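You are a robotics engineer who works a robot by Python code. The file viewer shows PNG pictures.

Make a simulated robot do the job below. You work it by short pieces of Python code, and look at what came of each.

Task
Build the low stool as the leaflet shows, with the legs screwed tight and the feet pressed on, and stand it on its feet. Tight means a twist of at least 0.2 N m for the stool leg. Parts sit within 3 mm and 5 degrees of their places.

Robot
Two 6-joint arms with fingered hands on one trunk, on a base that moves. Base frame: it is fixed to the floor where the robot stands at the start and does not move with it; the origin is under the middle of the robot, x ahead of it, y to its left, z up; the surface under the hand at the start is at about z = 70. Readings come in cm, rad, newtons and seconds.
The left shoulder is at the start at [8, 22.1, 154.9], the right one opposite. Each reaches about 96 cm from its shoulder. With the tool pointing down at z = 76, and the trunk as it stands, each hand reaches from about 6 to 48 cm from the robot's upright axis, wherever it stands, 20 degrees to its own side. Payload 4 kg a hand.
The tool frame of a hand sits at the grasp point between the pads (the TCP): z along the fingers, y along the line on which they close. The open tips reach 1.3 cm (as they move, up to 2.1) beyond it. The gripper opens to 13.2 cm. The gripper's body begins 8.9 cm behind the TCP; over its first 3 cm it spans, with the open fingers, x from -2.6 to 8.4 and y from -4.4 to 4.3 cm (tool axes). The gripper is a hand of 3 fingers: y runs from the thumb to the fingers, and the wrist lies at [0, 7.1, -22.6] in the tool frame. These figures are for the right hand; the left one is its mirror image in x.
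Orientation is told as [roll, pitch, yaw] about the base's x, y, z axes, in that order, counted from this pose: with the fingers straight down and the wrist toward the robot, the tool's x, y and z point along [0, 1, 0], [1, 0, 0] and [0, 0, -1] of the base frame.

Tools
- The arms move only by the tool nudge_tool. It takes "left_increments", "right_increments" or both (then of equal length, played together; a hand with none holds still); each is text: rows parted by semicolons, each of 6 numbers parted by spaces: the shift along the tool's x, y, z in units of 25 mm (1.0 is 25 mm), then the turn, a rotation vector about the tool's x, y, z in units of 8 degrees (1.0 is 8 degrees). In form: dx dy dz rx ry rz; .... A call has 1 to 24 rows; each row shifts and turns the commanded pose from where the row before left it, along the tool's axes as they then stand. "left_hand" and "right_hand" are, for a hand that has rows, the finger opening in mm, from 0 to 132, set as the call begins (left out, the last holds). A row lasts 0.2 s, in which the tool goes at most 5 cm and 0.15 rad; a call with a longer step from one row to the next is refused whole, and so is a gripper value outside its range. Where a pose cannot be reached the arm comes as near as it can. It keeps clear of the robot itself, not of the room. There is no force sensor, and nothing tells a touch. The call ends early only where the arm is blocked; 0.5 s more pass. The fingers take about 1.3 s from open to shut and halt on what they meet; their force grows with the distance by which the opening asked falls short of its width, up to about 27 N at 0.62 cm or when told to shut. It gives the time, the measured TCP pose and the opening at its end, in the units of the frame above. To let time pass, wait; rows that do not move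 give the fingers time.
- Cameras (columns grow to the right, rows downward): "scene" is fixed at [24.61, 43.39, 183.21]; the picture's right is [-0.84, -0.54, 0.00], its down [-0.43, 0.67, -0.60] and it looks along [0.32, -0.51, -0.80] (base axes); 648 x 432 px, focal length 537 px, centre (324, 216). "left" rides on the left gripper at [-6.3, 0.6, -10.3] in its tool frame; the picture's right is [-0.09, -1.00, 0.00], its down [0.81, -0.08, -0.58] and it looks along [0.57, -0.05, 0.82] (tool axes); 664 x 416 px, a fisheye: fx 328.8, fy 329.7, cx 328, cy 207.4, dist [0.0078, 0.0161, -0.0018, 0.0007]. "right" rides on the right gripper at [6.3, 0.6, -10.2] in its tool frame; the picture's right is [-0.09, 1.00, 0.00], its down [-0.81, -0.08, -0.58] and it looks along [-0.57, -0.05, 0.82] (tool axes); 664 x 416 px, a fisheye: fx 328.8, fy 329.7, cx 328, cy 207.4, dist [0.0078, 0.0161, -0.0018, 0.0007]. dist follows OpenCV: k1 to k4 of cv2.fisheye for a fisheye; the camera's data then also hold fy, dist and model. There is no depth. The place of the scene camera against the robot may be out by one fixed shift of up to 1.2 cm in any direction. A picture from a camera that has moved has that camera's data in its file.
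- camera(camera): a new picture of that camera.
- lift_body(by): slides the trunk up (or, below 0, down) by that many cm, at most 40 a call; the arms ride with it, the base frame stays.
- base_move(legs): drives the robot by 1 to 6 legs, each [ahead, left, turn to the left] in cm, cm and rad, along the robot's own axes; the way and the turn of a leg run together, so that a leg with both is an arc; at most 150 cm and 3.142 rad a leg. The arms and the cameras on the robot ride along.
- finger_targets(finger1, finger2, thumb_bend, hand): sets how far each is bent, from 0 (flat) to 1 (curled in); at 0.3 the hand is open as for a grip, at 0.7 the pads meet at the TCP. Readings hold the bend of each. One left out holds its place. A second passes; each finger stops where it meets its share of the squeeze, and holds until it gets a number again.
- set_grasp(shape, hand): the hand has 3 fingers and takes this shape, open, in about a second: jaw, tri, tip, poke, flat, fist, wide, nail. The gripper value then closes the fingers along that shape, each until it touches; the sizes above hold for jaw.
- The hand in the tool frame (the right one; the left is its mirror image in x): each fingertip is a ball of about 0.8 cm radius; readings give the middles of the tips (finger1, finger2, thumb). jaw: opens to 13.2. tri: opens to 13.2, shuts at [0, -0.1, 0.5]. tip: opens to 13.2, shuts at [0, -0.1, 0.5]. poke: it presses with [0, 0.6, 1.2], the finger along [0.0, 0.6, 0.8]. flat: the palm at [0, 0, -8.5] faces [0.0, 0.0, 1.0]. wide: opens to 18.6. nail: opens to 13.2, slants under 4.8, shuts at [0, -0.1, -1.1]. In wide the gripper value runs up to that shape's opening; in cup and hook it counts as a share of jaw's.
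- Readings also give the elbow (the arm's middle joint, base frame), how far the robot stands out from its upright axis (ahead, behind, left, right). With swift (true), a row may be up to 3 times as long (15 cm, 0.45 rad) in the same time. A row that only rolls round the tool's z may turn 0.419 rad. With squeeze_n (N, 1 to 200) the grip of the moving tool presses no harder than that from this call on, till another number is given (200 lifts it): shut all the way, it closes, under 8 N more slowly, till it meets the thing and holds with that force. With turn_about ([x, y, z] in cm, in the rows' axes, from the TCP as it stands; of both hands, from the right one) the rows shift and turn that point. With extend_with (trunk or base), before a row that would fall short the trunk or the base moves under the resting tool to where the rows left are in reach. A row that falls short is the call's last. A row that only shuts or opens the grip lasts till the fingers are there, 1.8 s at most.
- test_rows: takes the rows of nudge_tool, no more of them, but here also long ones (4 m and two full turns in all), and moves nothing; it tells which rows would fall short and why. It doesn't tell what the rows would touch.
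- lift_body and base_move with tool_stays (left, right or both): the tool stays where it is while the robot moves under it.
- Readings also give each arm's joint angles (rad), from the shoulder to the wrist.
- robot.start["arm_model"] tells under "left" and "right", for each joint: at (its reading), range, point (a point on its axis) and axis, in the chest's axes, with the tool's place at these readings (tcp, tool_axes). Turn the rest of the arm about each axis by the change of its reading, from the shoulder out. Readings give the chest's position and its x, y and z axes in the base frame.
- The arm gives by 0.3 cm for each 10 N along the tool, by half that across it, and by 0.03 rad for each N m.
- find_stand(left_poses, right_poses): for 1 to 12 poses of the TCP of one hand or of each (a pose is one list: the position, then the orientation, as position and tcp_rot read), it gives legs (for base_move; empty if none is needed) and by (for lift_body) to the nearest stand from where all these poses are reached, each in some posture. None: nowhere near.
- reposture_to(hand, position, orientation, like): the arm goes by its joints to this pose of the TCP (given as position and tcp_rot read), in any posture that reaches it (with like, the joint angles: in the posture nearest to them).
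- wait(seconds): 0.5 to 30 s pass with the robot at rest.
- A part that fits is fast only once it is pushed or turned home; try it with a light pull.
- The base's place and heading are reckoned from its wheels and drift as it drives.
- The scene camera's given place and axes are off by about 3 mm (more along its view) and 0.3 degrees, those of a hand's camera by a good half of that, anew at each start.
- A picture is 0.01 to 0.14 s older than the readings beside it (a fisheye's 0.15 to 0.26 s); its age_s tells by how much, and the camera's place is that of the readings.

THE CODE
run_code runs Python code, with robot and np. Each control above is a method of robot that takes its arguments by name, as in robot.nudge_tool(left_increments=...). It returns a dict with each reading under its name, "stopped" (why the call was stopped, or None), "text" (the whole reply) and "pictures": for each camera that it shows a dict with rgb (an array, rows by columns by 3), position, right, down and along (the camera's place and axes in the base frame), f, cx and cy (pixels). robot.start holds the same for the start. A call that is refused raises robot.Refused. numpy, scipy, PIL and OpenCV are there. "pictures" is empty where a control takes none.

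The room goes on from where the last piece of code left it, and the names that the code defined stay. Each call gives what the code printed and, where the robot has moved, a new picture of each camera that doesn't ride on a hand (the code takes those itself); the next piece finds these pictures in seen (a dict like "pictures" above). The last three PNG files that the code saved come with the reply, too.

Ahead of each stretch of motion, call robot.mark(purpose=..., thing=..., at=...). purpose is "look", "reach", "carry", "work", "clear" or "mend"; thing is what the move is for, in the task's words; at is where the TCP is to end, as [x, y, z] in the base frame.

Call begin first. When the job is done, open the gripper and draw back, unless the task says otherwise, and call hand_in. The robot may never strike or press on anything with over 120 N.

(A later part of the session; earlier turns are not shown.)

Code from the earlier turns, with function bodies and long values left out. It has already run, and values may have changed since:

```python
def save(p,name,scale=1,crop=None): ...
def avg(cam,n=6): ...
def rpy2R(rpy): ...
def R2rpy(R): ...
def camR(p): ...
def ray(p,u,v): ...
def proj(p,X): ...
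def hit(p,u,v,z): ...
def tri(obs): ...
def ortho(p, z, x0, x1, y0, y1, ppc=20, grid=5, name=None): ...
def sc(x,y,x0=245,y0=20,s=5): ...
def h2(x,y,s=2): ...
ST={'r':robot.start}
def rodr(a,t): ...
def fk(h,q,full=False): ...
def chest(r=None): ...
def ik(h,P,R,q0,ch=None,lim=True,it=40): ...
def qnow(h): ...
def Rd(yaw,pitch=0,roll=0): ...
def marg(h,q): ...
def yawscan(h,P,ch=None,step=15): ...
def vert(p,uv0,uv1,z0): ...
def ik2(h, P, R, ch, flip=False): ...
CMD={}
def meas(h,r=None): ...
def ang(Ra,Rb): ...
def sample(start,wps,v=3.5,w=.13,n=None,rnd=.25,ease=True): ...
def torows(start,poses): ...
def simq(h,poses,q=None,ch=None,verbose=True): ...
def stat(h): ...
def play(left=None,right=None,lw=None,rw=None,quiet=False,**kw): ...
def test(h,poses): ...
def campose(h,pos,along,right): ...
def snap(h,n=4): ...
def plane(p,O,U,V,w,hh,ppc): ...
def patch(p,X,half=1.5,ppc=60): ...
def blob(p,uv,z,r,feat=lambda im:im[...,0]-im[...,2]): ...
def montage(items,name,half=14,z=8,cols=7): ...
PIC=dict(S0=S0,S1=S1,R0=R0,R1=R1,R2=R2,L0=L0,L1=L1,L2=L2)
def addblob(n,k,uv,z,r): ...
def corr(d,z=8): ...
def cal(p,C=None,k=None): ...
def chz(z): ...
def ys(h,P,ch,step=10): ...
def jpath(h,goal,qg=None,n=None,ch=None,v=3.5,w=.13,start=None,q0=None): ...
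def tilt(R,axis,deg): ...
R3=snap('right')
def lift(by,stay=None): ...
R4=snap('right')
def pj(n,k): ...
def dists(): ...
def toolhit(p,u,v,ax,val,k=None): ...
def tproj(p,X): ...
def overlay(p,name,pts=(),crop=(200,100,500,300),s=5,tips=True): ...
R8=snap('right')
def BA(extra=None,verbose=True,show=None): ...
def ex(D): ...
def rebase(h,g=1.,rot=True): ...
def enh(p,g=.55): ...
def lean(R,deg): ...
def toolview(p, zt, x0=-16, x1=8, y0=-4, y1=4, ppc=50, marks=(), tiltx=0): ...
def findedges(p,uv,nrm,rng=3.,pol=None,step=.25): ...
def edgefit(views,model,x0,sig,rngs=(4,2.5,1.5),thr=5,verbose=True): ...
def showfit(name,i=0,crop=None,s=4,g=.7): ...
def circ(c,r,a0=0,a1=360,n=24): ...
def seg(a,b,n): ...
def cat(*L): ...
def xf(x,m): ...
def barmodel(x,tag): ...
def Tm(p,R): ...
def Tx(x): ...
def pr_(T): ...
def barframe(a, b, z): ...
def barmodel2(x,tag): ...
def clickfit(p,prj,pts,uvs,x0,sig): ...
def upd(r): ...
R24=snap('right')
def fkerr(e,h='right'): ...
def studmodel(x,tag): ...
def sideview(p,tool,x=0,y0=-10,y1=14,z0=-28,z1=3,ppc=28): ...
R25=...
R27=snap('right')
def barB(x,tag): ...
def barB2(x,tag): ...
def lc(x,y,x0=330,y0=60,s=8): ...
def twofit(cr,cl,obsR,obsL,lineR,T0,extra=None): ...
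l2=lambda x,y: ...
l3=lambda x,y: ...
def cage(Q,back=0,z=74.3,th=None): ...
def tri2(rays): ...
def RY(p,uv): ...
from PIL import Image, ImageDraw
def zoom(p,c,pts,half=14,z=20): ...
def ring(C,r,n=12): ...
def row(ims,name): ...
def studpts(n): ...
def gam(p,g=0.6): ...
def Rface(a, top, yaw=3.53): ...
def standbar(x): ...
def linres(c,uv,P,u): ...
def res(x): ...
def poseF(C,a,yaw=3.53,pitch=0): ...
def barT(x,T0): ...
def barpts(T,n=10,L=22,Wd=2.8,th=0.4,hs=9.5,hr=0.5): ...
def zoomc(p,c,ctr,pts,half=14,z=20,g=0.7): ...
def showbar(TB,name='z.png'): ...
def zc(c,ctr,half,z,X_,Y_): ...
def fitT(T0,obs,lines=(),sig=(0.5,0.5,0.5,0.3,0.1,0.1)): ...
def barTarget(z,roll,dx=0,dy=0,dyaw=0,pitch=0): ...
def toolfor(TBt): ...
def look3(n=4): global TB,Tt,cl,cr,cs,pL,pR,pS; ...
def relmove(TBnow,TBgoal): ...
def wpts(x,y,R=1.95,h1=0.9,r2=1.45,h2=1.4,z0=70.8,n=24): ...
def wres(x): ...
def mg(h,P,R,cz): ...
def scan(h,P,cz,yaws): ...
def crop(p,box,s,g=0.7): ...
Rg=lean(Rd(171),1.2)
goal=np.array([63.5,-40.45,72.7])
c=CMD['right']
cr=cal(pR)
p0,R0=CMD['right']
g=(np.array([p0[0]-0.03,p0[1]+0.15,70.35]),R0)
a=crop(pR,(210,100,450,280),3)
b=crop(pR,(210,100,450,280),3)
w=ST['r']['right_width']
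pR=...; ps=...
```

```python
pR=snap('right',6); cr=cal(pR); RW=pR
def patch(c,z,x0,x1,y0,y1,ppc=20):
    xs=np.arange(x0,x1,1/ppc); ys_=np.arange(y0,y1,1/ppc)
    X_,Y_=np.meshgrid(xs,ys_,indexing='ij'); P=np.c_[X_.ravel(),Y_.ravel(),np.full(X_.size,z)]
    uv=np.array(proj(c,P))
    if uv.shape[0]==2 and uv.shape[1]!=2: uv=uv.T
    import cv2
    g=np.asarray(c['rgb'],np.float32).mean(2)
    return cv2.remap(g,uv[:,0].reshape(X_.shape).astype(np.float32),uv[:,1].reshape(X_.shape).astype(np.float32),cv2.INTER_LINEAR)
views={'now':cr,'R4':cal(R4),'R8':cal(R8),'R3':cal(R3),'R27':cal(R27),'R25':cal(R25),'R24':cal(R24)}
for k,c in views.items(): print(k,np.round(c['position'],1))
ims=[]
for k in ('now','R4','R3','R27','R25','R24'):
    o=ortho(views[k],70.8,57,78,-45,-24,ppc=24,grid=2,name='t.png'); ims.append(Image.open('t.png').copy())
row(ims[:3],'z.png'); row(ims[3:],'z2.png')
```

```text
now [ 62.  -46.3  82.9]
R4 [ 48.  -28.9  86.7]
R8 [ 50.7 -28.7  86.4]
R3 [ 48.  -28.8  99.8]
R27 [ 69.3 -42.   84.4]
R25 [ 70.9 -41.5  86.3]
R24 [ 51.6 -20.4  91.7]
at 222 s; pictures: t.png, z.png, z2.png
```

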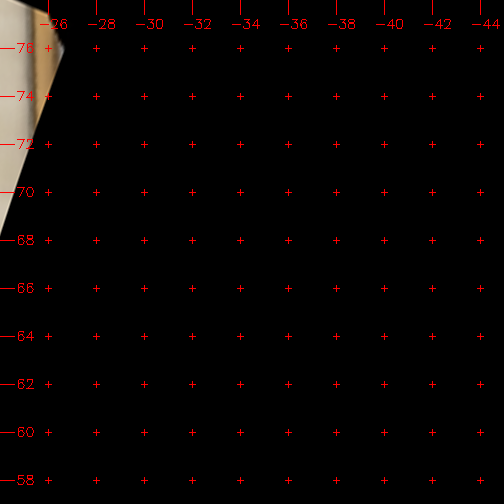

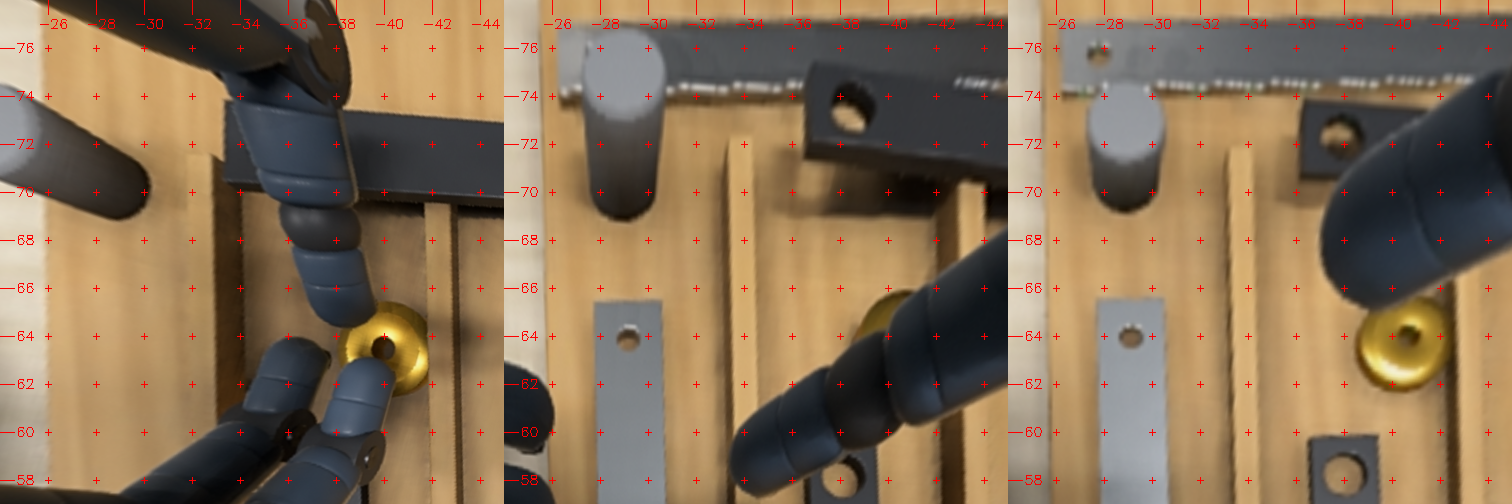

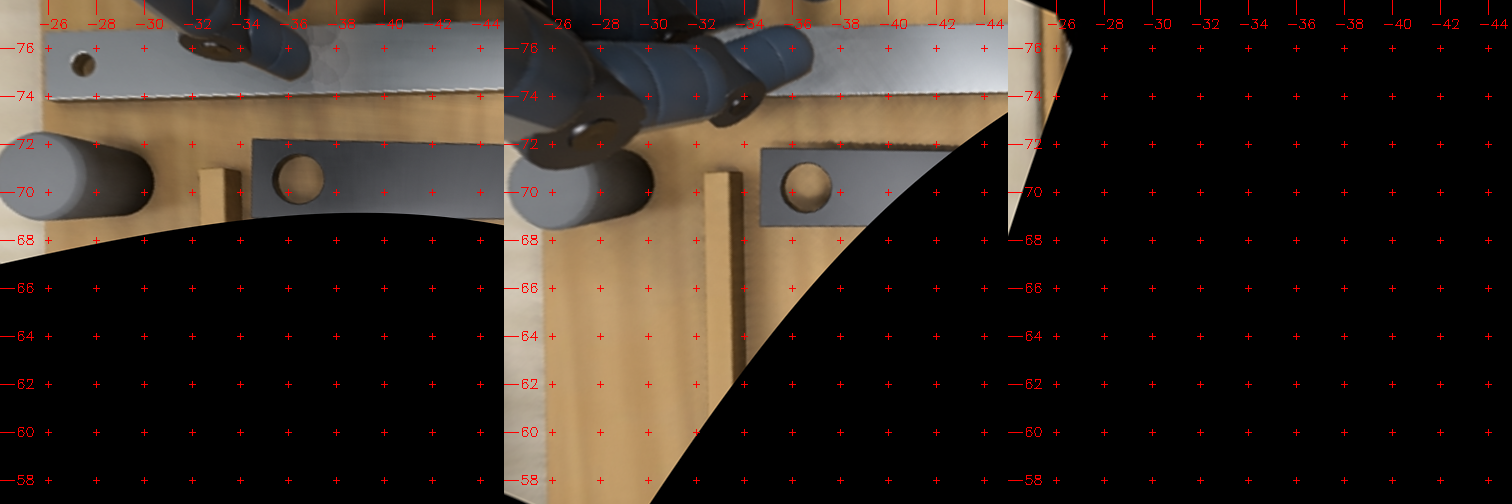

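```python
robot.mark(purpose='mend',thing='washer',at=[63.5,-40.3,75.5])
p0,R0=CMD['right']
play(right=sample(CMD['right'],[(p0+[0,-0.1,2.9],R0)],v=1.2))
r=upd(robot.set_grasp(shape='flat',hand='right'))
r=ST['r']; print(r['right_shape'],r['right_width'],r['right_fingertips'],r['right_bend'])
pR=snap('right',2); save(pR,'r.png',2); Rflat=pR
pL=snap('left',4); save(gam(pL),'l.png',8,crop=(310,150,420,250))
```

```text
right t=222.9 [ 63.42 -40.09  75.56] [  0.06  -1.09 170.45] w 0.01 | meas-cmd [-0.05  0.16 -0.09] [-0.07 -0.1  -0.54] chest [20.04, -24.35, 143.86]
flat 0.01 [[1.22, 2.27, 1.53], [-1.21, 2.18, 1.59], [-0.01, 2.14, 0.25]] [0.58, 0.58, 0.0]
at 224 s; pictures: scene, r.png, l.png
```

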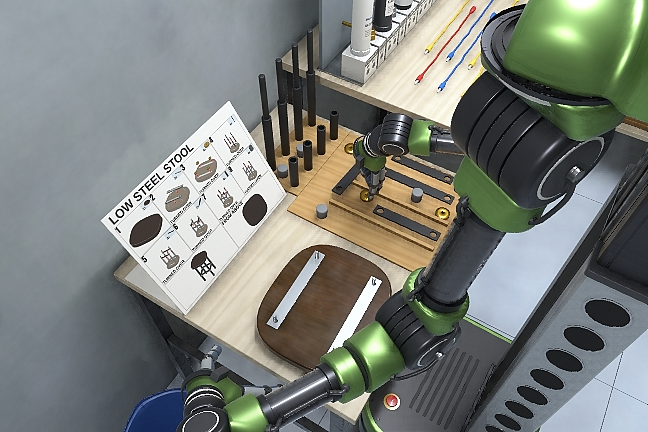

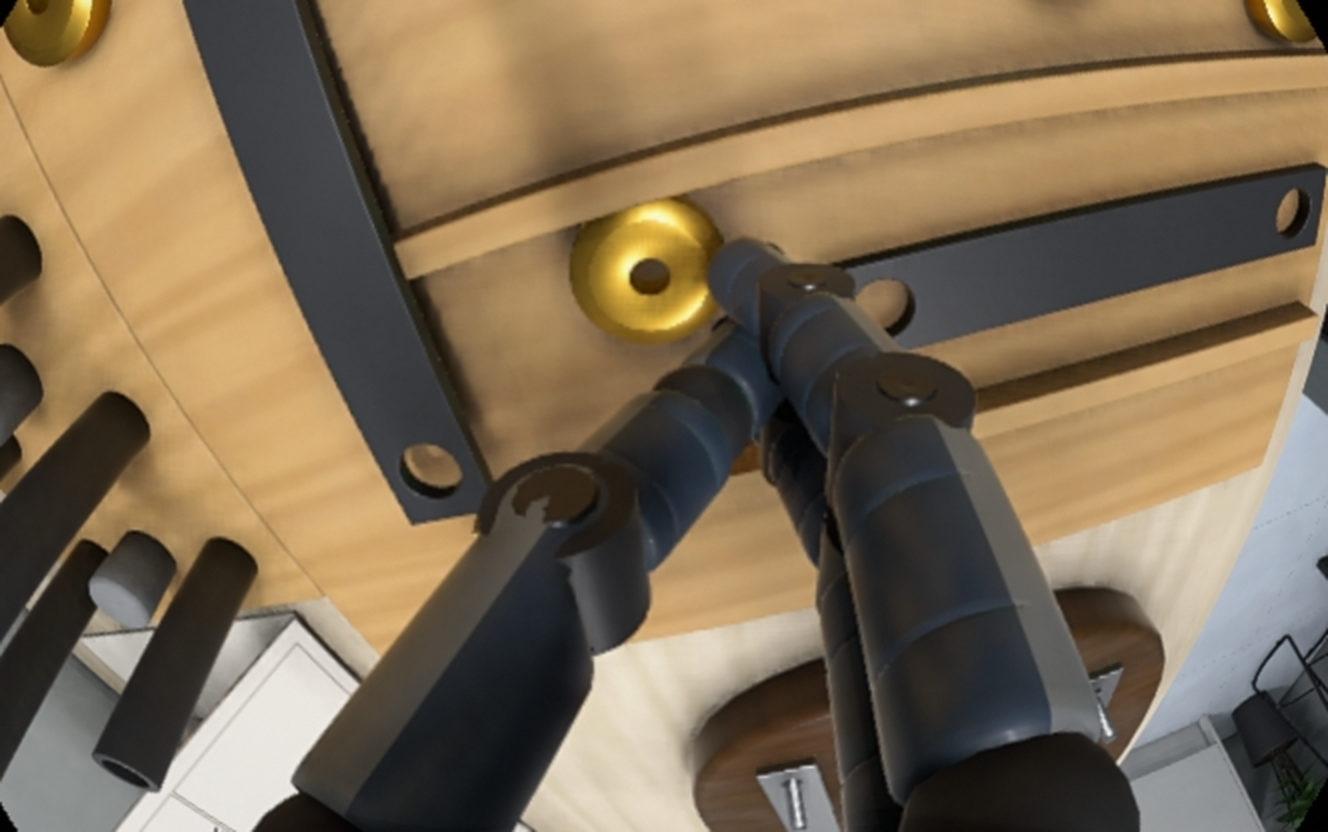

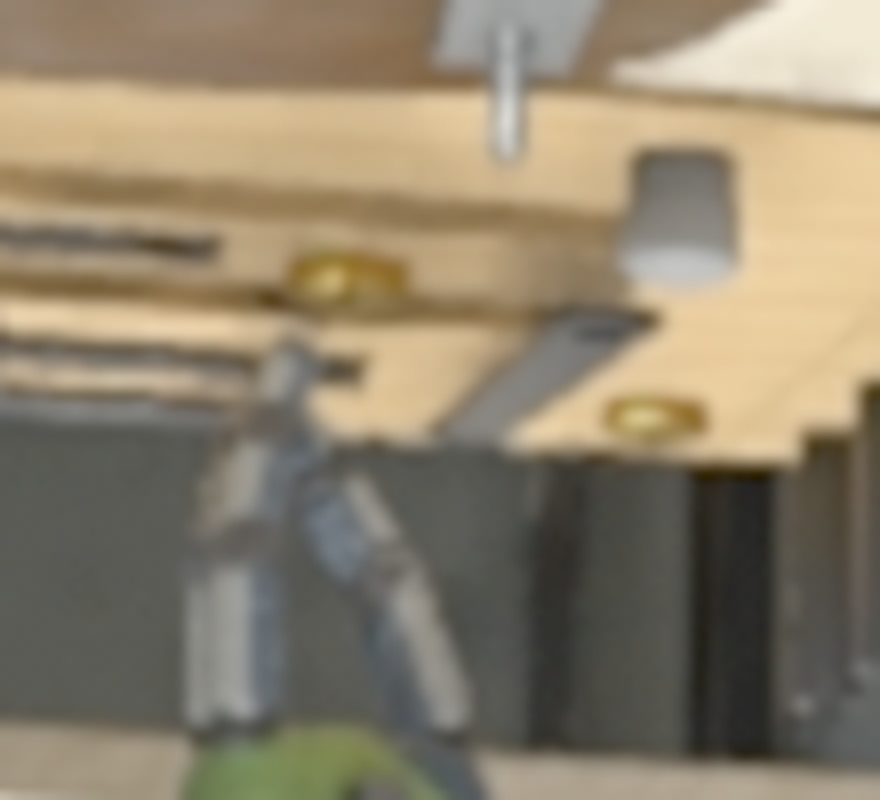

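```python
pR=snap('right',12); Rflat=pR
ims=[crop(pR,(335,105,435,185),8,0.55),crop(R4,(380,135,480,255),6,0.55)]
row(ims,'z.png')
big=[k for k,v in globals().items() if isinstance(v,dict) and 'rgb' in v and v.get('hand')=='left']
print(big)
pL=snap('left',12)
row([crop(pL,(110,115,200,215),8,0.6),crop(pL,(470,170,570,260),8,0.6)],'z2.png')
print(toolhit(Rflat,*h2(808,282),0,2.0),toolhit(Rflat,*h2(908,388),0,2.1))
```

```text
['L0', 'L1', 'L2', 'L3', 'L4', 'L5', 'L6', 'L7', 'L8', 'L9', 'cl', 'L10', 'L11', 'L12', 'L13', 'L14', 'L15', 'L16', 'L17', 'L18', 'pL', 'v']
[ 2.    2.81 -0.64] [ 2.1   3.36 -4.03]
at 224 s; pictures: z.png, z2.png
```

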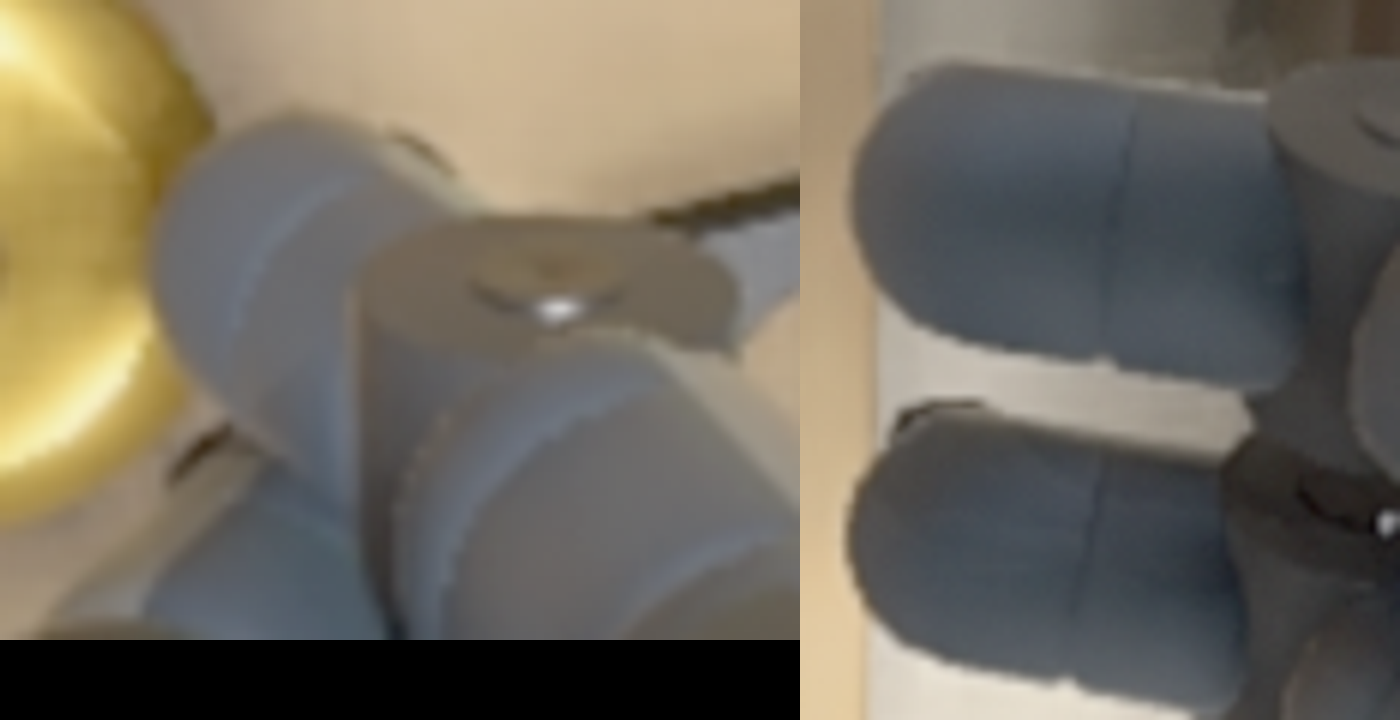

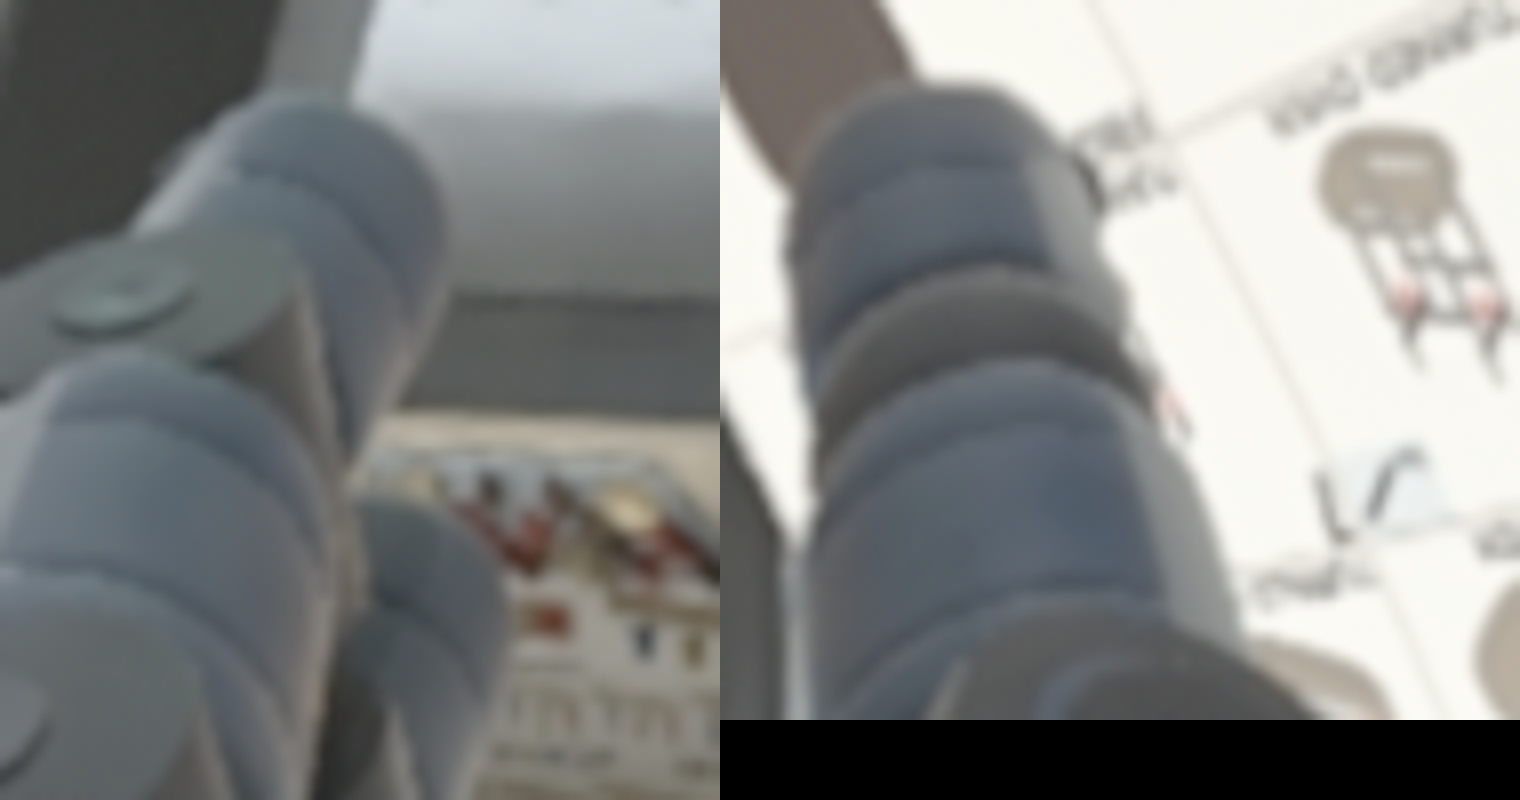

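```python
upd(robot.finger_targets(thumb_bend=0.545,hand='right'))
r=ST['r']; print(r['right_shape'],r['right_width'],r['right_fingertips'],r['right_bend'])
rebase('right')
Rg=lean(Rd(171),11)
hdir=np.array([np.cos(np.radians(171)),np.sin(np.radians(171)),0])
Wc=np.array([63.35,-40.3,0])
goal=Wc+0.2*hdir+[0,0,73.9]
print(goal,Rg[:,1],Rg[:,2])
robot.mark(purpose='reach',thing='washer',at=[float(goal[0]),float(goal[1]),72.5])
if r['right_fingertips'][0][2]>1.2:
    ps=sample(CMD['right'],[(goal,Rg)],v=0.6,w=0.06)
    play(right=ps+[ps[-1]]*3)
pR=snap('right',4); cr=cal(pR)
save(pR,'r.png',2); o=ortho(cr,71.6,58,69,-46,-35,ppc=60,grid=1,name='o.png')
Tt=Tm(*meas('right')); print([(Tt@np.r_[t,1])[:3] for t in ST['r']['right_fingertips']])
```

```text
fingers 0.06 [[1.24, 1.54, 1.54], [-1.16, 1.61, 1.51], [0.03, 1.17, 0.52]] [0.61, 0.61, 0.31]
[ 63.15 -40.27  73.9 ] [-0.97  0.15  0.19] [-0.19  0.03 -0.98]
right t=227.6 [ 63.2  -40.21  74.14] [ -0.29 -11.12 171.37] w 0.55 | meas-cmd [0.05 0.06 0.24] [0.3  0.07 0.32] chest [20.07, -24.35, 143.86]
[array([ 61.61, -41.26,  73.01]), array([ 61.81, -38.8 ,  72.95]), array([ 63.1 , -40.14,  73.85])]
at 228 s; pictures: scene, r.png, o.png
```

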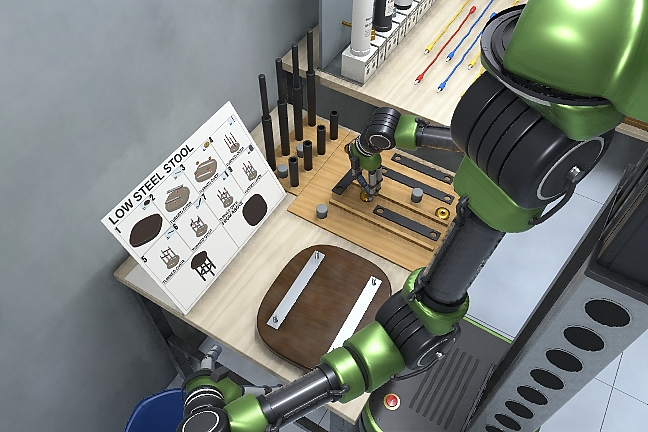

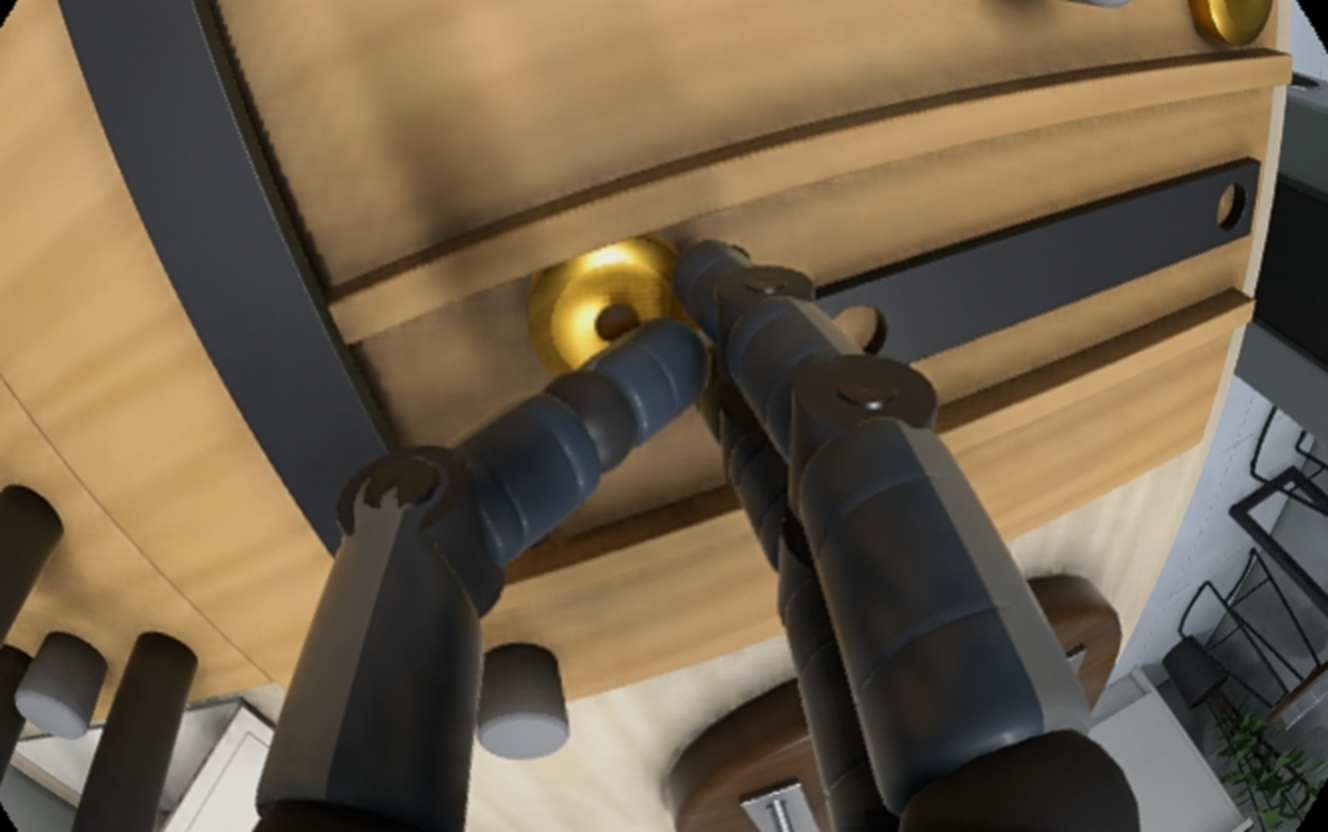

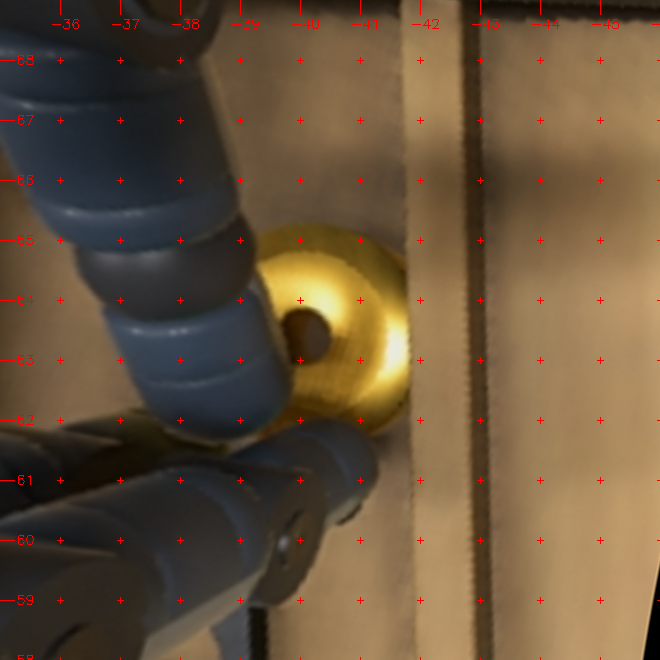

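```python
r=ST['r']; print(r['right_shape'],r['right_width'],r['right_fingertips'],r['right_bend'])
upd(robot.finger_targets(thumb_bend=0.53,hand='right'))
r=ST['r']; print(r['right_shape'],r['right_width'],r['right_fingertips'],r['right_bend'],r['clock'])
pR=snap('right',2); save(pR,'r.png',2)
```

```text
fingers 0.55 [[1.28, 1.17, 1.38], [-1.18, 1.33, 1.48], [-0.05, 0.05, 0.31]] [0.63, 0.62, 0.7]
fingers 2.16 [[1.28, 1.17, 1.38], [-1.18, 1.33, 1.48], [-0.06, -2.08, 0.41]] [0.63, 0.62, 0.63] 229.1
at 229 s; pictures: scene, r.png
```

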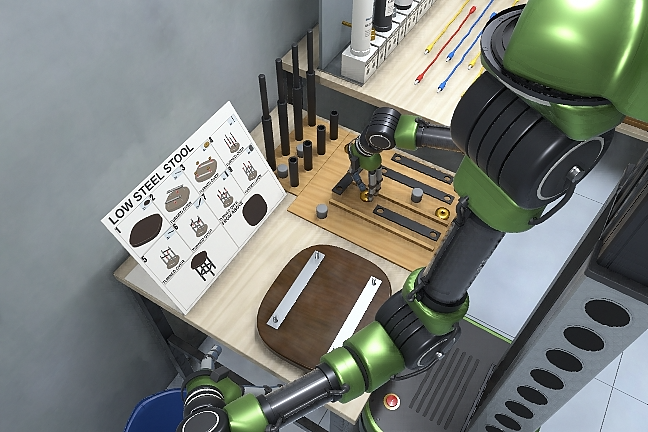

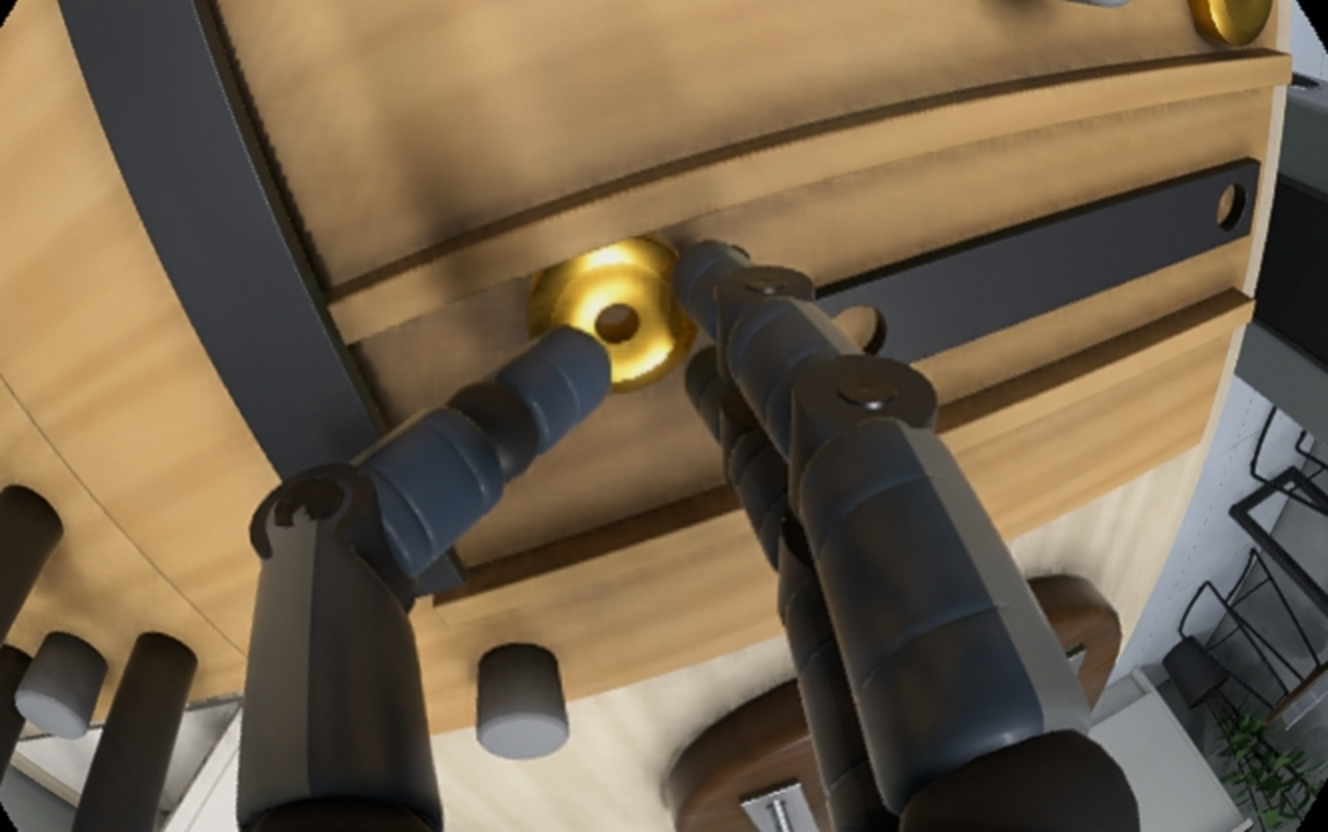

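```python
upd(robot.finger_targets(thumb_bend=0.485,hand='right'))
r=ST['r']; print(r['right_shape'],r['right_width'],r['right_fingertips'],r['right_bend'],r['clock'])
pR=snap('right',3); save(pR,'r.png',2); cr=cal(pR)
Tt=Tm(*meas('right')); print([(Tt@np.r_[t,1])[:3] for t in ST['r']['right_fingertips']])
o=ortho(cr,71.6,58,69,-46,-35,ppc=60,grid=1,name='o.png')
```

```text
fingers 4.5 [[1.28, 1.17, 1.38], [-1.18, 1.33, 1.48], [-0.09, -4.48, 0.41]] [0.63, 0.62, 0.48] 230.5
[array([ 61.61, -41.26,  73.01]), array([ 61.81, -38.8 ,  72.95]), array([ 67.48, -40.77,  72.87])]
at 231 s; pictures: scene, r.png, o.png
```

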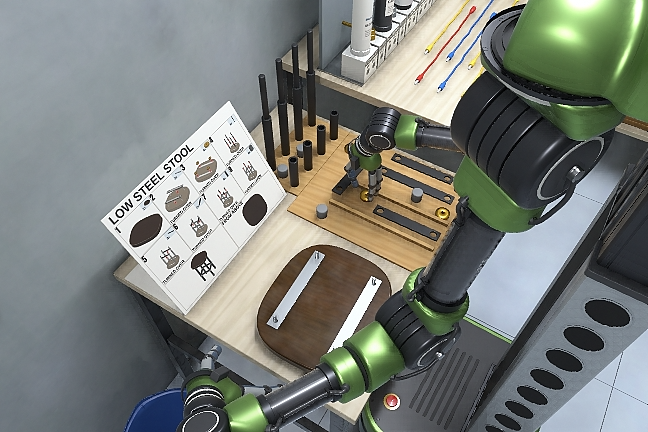

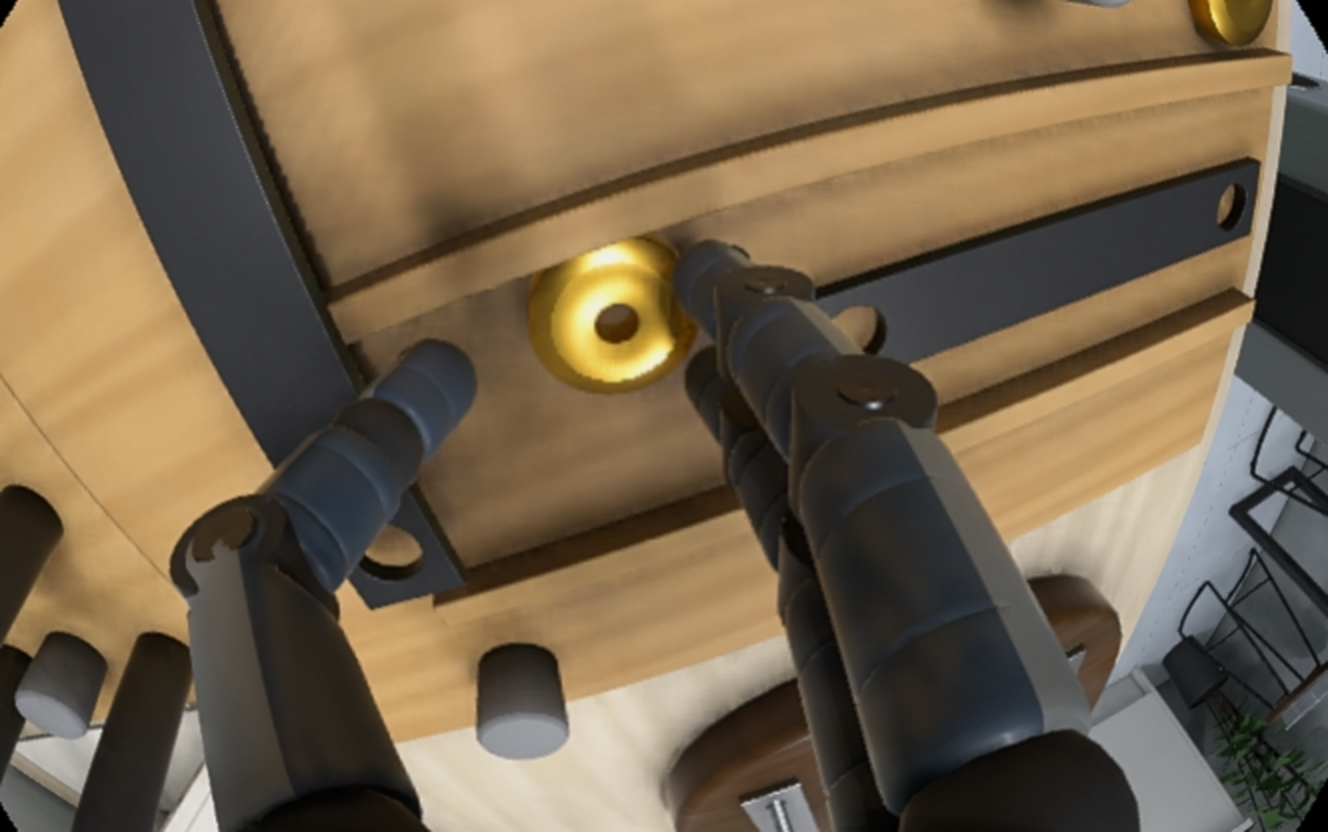

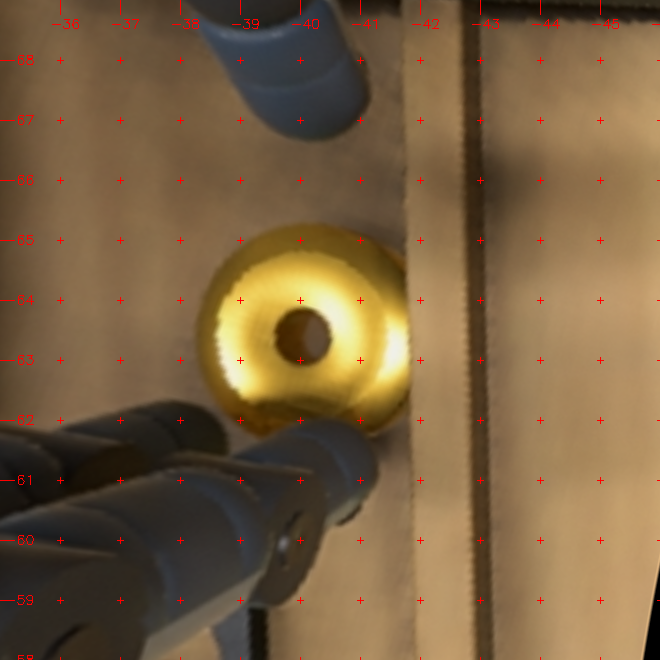

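```python
rebase('right')
tips=np.array(ST['r']['right_fingertips']); fm=(tips[0]+tips[1])/2
Rg=lean(Rd(171.2),8.6)
Wc=np.array([63.4,-40.08,0])
F0=Wc+2.7*hdir
g1=(F0+[0,0,72.6]-Rg@fm,Rg); g2=(F0+[0,0,71.1]-Rg@fm,Rg)
print(g2[0])
robot.mark(purpose='reach',thing='washer',at=[float(v) for v in g2[0]])
ps=sample(CMD['right'],[g1],v=0.5,w=0.03)+sample(g1,[g2],v=0.5)
play(right=ps+[ps[-1]]*2)
def wtips(h='right'):
    Tt=Tm(*meas(h)); return np.array([(Tt@np.r_[t,1])[:3] for t in ST['r'][h+'_fingertips']])
print(ST['r']['right_fingertips'],wtips())
pR=snap('right',3); save(pR,'r.png',2); cr=cal(pR)
o=ortho(cr,71.6,58,69,-46,-35,ppc=60,grid=1,name='o.png')
```

```text
[ 62.17 -39.83  72.33]
right t=233.0 [ 62.29 -39.97  72.89] [  0.06  -8.19 171.31] w 4.42 | meas-cmd [ 0.12 -0.14  0.56] [-0.12 -0.39  0.12] chest [19.94, -24.35, 143.94]
[[1.18, 1.3, 1.4], [-1.24, 1.36, 1.48], [-0.06, -4.39, 0.42]] [[ 60.64 -40.91  71.69]
 [ 60.94 -38.51  71.62]
 [ 66.54 -40.56  71.85]]
at 233 s; pictures: scene, r.png, o.png
```

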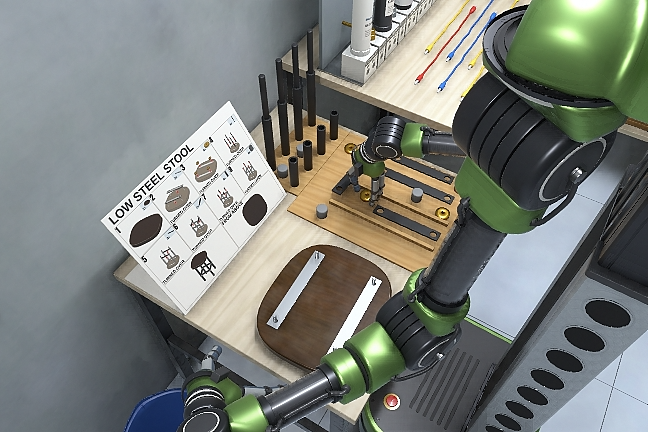

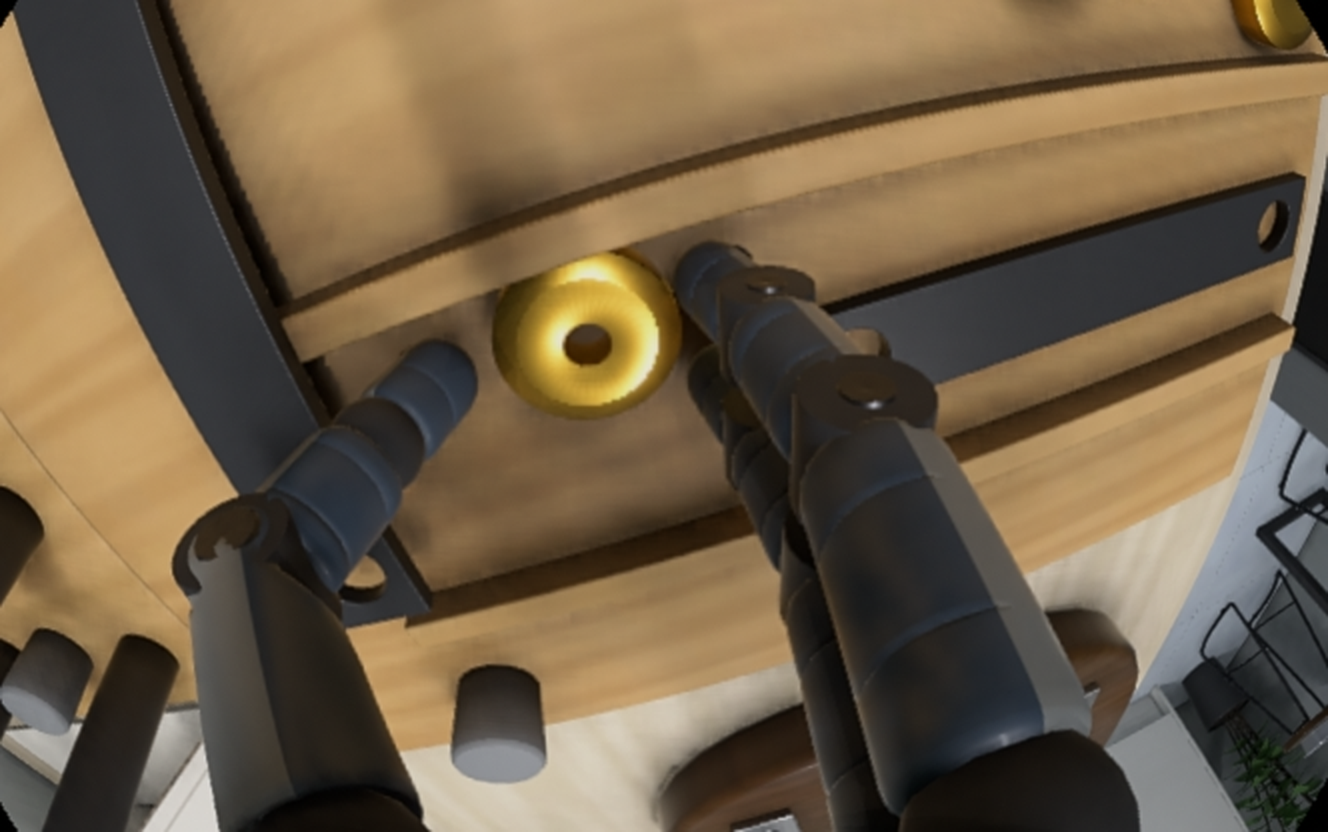

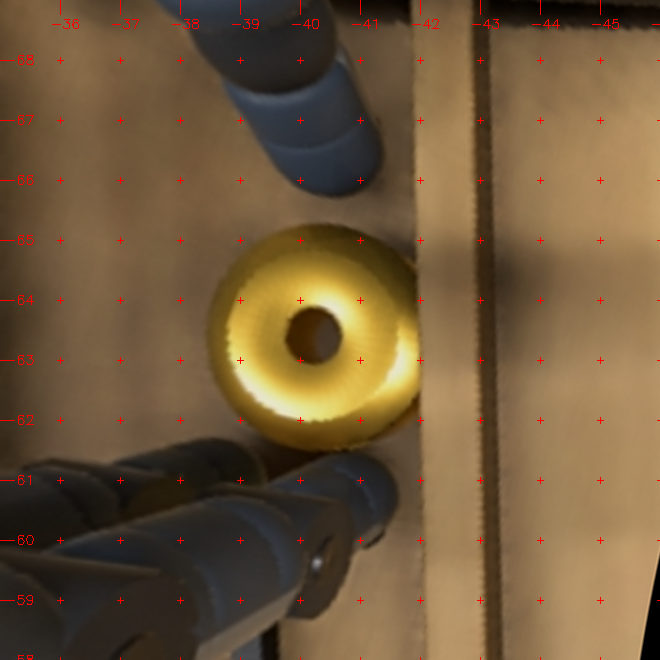

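```python
p0,R0=CMD['right']
Fp=p0+R0@fm
R1=lean(Rd(171.2),11.2)
g=(Fp+np.array([0.08,-0.05,0.12])-R1@fm,R1)
play(right=sample(CMD['right'],[g],v=0.3,w=0.02)+[g]*2)
print(ST['r']['right_fingertips'],wtips())
upd(robot.finger_targets(thumb_bend=0.58,hand='right')); stat('right')
print(ST['r']['right_fingertips'],ST['r']['right_bend'],wtips())
pR=snap('right',3); save(pR,'r.png',2); cr=cal(pR)
o=ortho(cr,71.6,58,69,-46,-35,ppc=60,grid=1,name='o.png')
```

```text
right t=234.4 [ 62.59 -39.91  72.82] [  0.17  -9.45 171.26] w 4.32 | meas-cmd [ 0.28 -0.02  0.44] [-0.43 -1.7   0.09] chest [19.95, -24.37, 143.94]
[[1.23, 1.28, 1.44], [-1.24, 1.36, 1.48], [0.01, -4.28, 0.42]] [[ 60.92 -40.9   71.61]
 [ 61.21 -38.45  71.58]
 [ 66.69 -40.55  71.7 ]]
right t=235.3 [ 62.75 -39.83  72.91] [  0.17  -9.45 171.14] w 4.22 | meas-cmd [0.44 0.06 0.53] [-0.44 -1.7  -0.03] chest [20.02, -24.33, 143.89]
[[1.23, 1.28, 1.44], [-1.24, 1.36, 1.48], [-0.01, -4.23, 0.34]] [0.62, 0.62, 0.49] [[ 61.08 -40.82  71.7 ]
 [ 61.37 -38.37  71.67]
 [ 66.82 -40.46  71.88]]
at 235 s; pictures: scene, r.png, o.png
```

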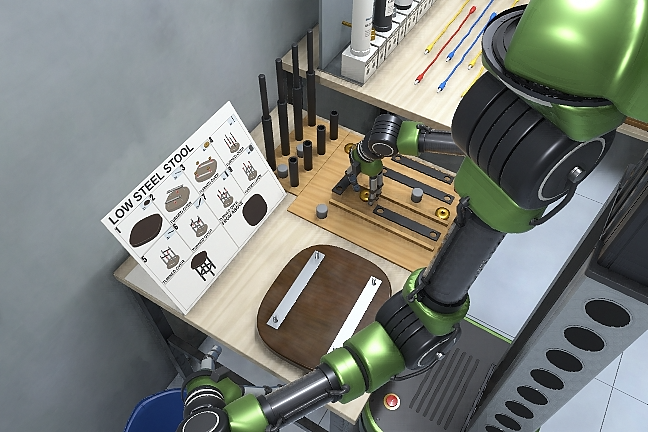

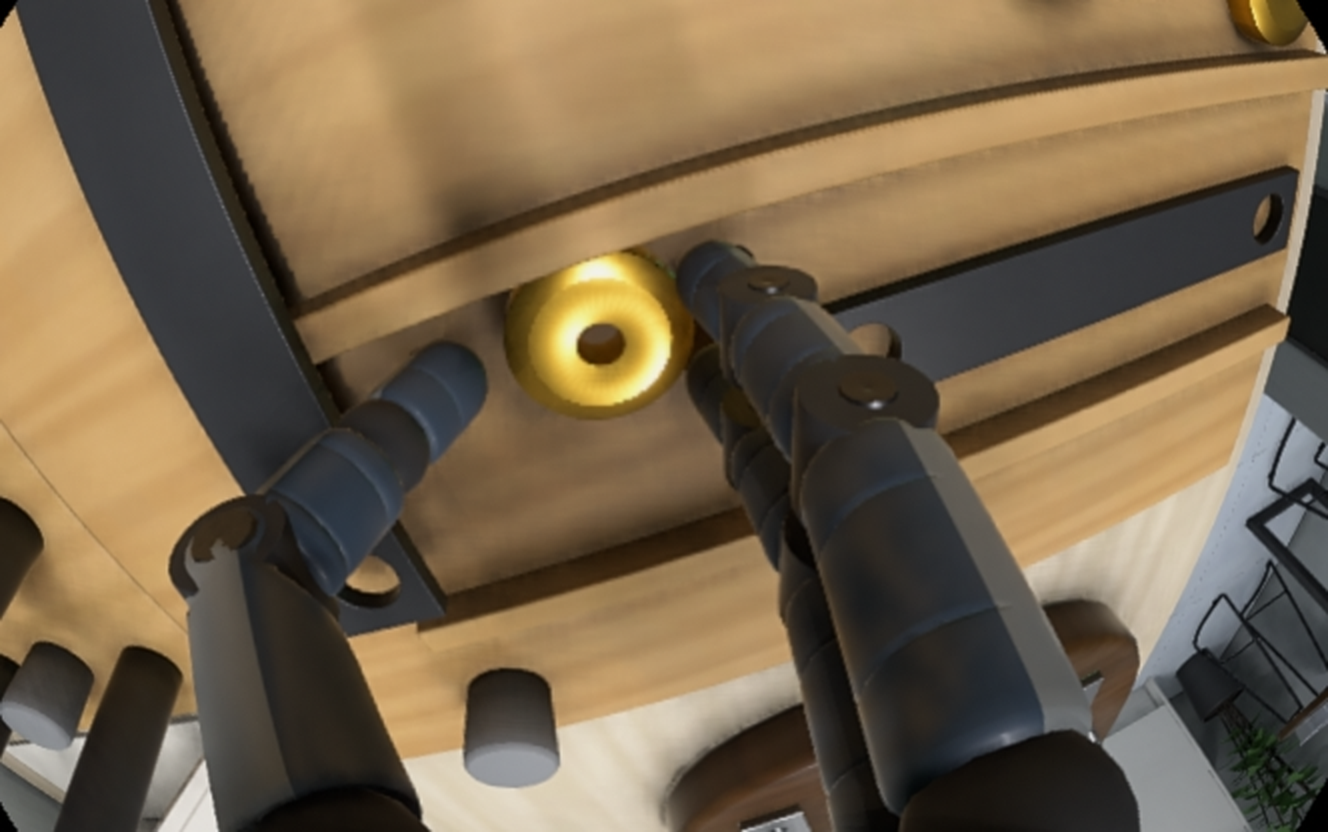

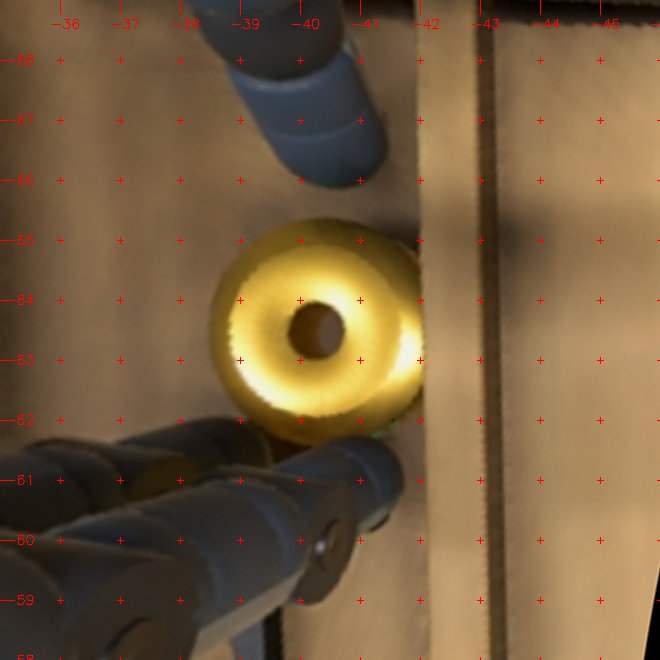

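```python
p0,R0=CMD['right']
Fp=p0+R0@fm
R1=lean(Rd(171.2),10.6)
g=(Fp+np.array([0.15,0.05,0.3])-R1@fm,R1)
play(right=[g]*1,squeeze_n=10)
upd(robot.finger_targets(thumb_bend=0.6,hand='right')); stat('right')
print(ST['r']['right_fingertips'],ST['r']['right_bend'],wtips())
pR=snap('right',2); a=crop(pR,(190,100,430,280),3)
if ST['r']['right_fingertips'][2][1]>-3.85:
    robot.mark(purpose='carry',thing='washer',at=[62.14,3.44,78.0])
    ps=sample(g,[(g[0]+[0,0.1,0.8],R1)],v=0.3)
    play(right=ps+[ps[-1]])
    print(ST['r']['right_fingertips'],ST['r']['right_bend'],wtips())
pR=snap('right',2); b=crop(pR,(190,100,430,280),3)
row([a,b],'z.png')
```

```text
right t=236.1 [ 62.68 -40.    72.93] [  0.17  -9.91 170.97] w 4.29 | meas-cmd [ 0.23 -0.16  0.23] [-0.27 -0.65 -0.2 ] chest [20.15, -24.24, 143.81]
right t=237.6 [ 62.67 -39.94  72.81] [  0.17  -9.97 170.97] w 3.48 | meas-cmd [ 0.22 -0.1   0.11] [-0.26 -0.6  -0.2 ] chest [20.18, -24.23, 143.81]
[[1.15, 1.41, 1.48], [-1.24, 1.36, 1.48], [0.01, -3.24, 0.43]] [0.62, 0.62, 0.55] [[ 60.86 -40.82  71.6 ]
 [ 61.29 -38.47  71.58]
 [ 65.75 -40.44  71.83]]
right t=238.8 [ 62.35 -39.86  73.3 ] [  0.29 -10.6  171.09] w 2.94 | meas-cmd [-0.1  -0.12 -0.2 ] [-0.28  0.04 -0.06] chest [20.18, -24.24, 143.81]
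[[1.25, 1.45, 1.41], [-1.21, 1.29, 1.47], [-0.09, -2.74, 0.45]] [0.62, 0.62, 0.59] [[ 60.49 -40.84  72.19]
 [ 61.02 -38.43  72.09]
 [ 64.94 -40.18  72.35]]
at 239 s; pictures: scene, z.png
```

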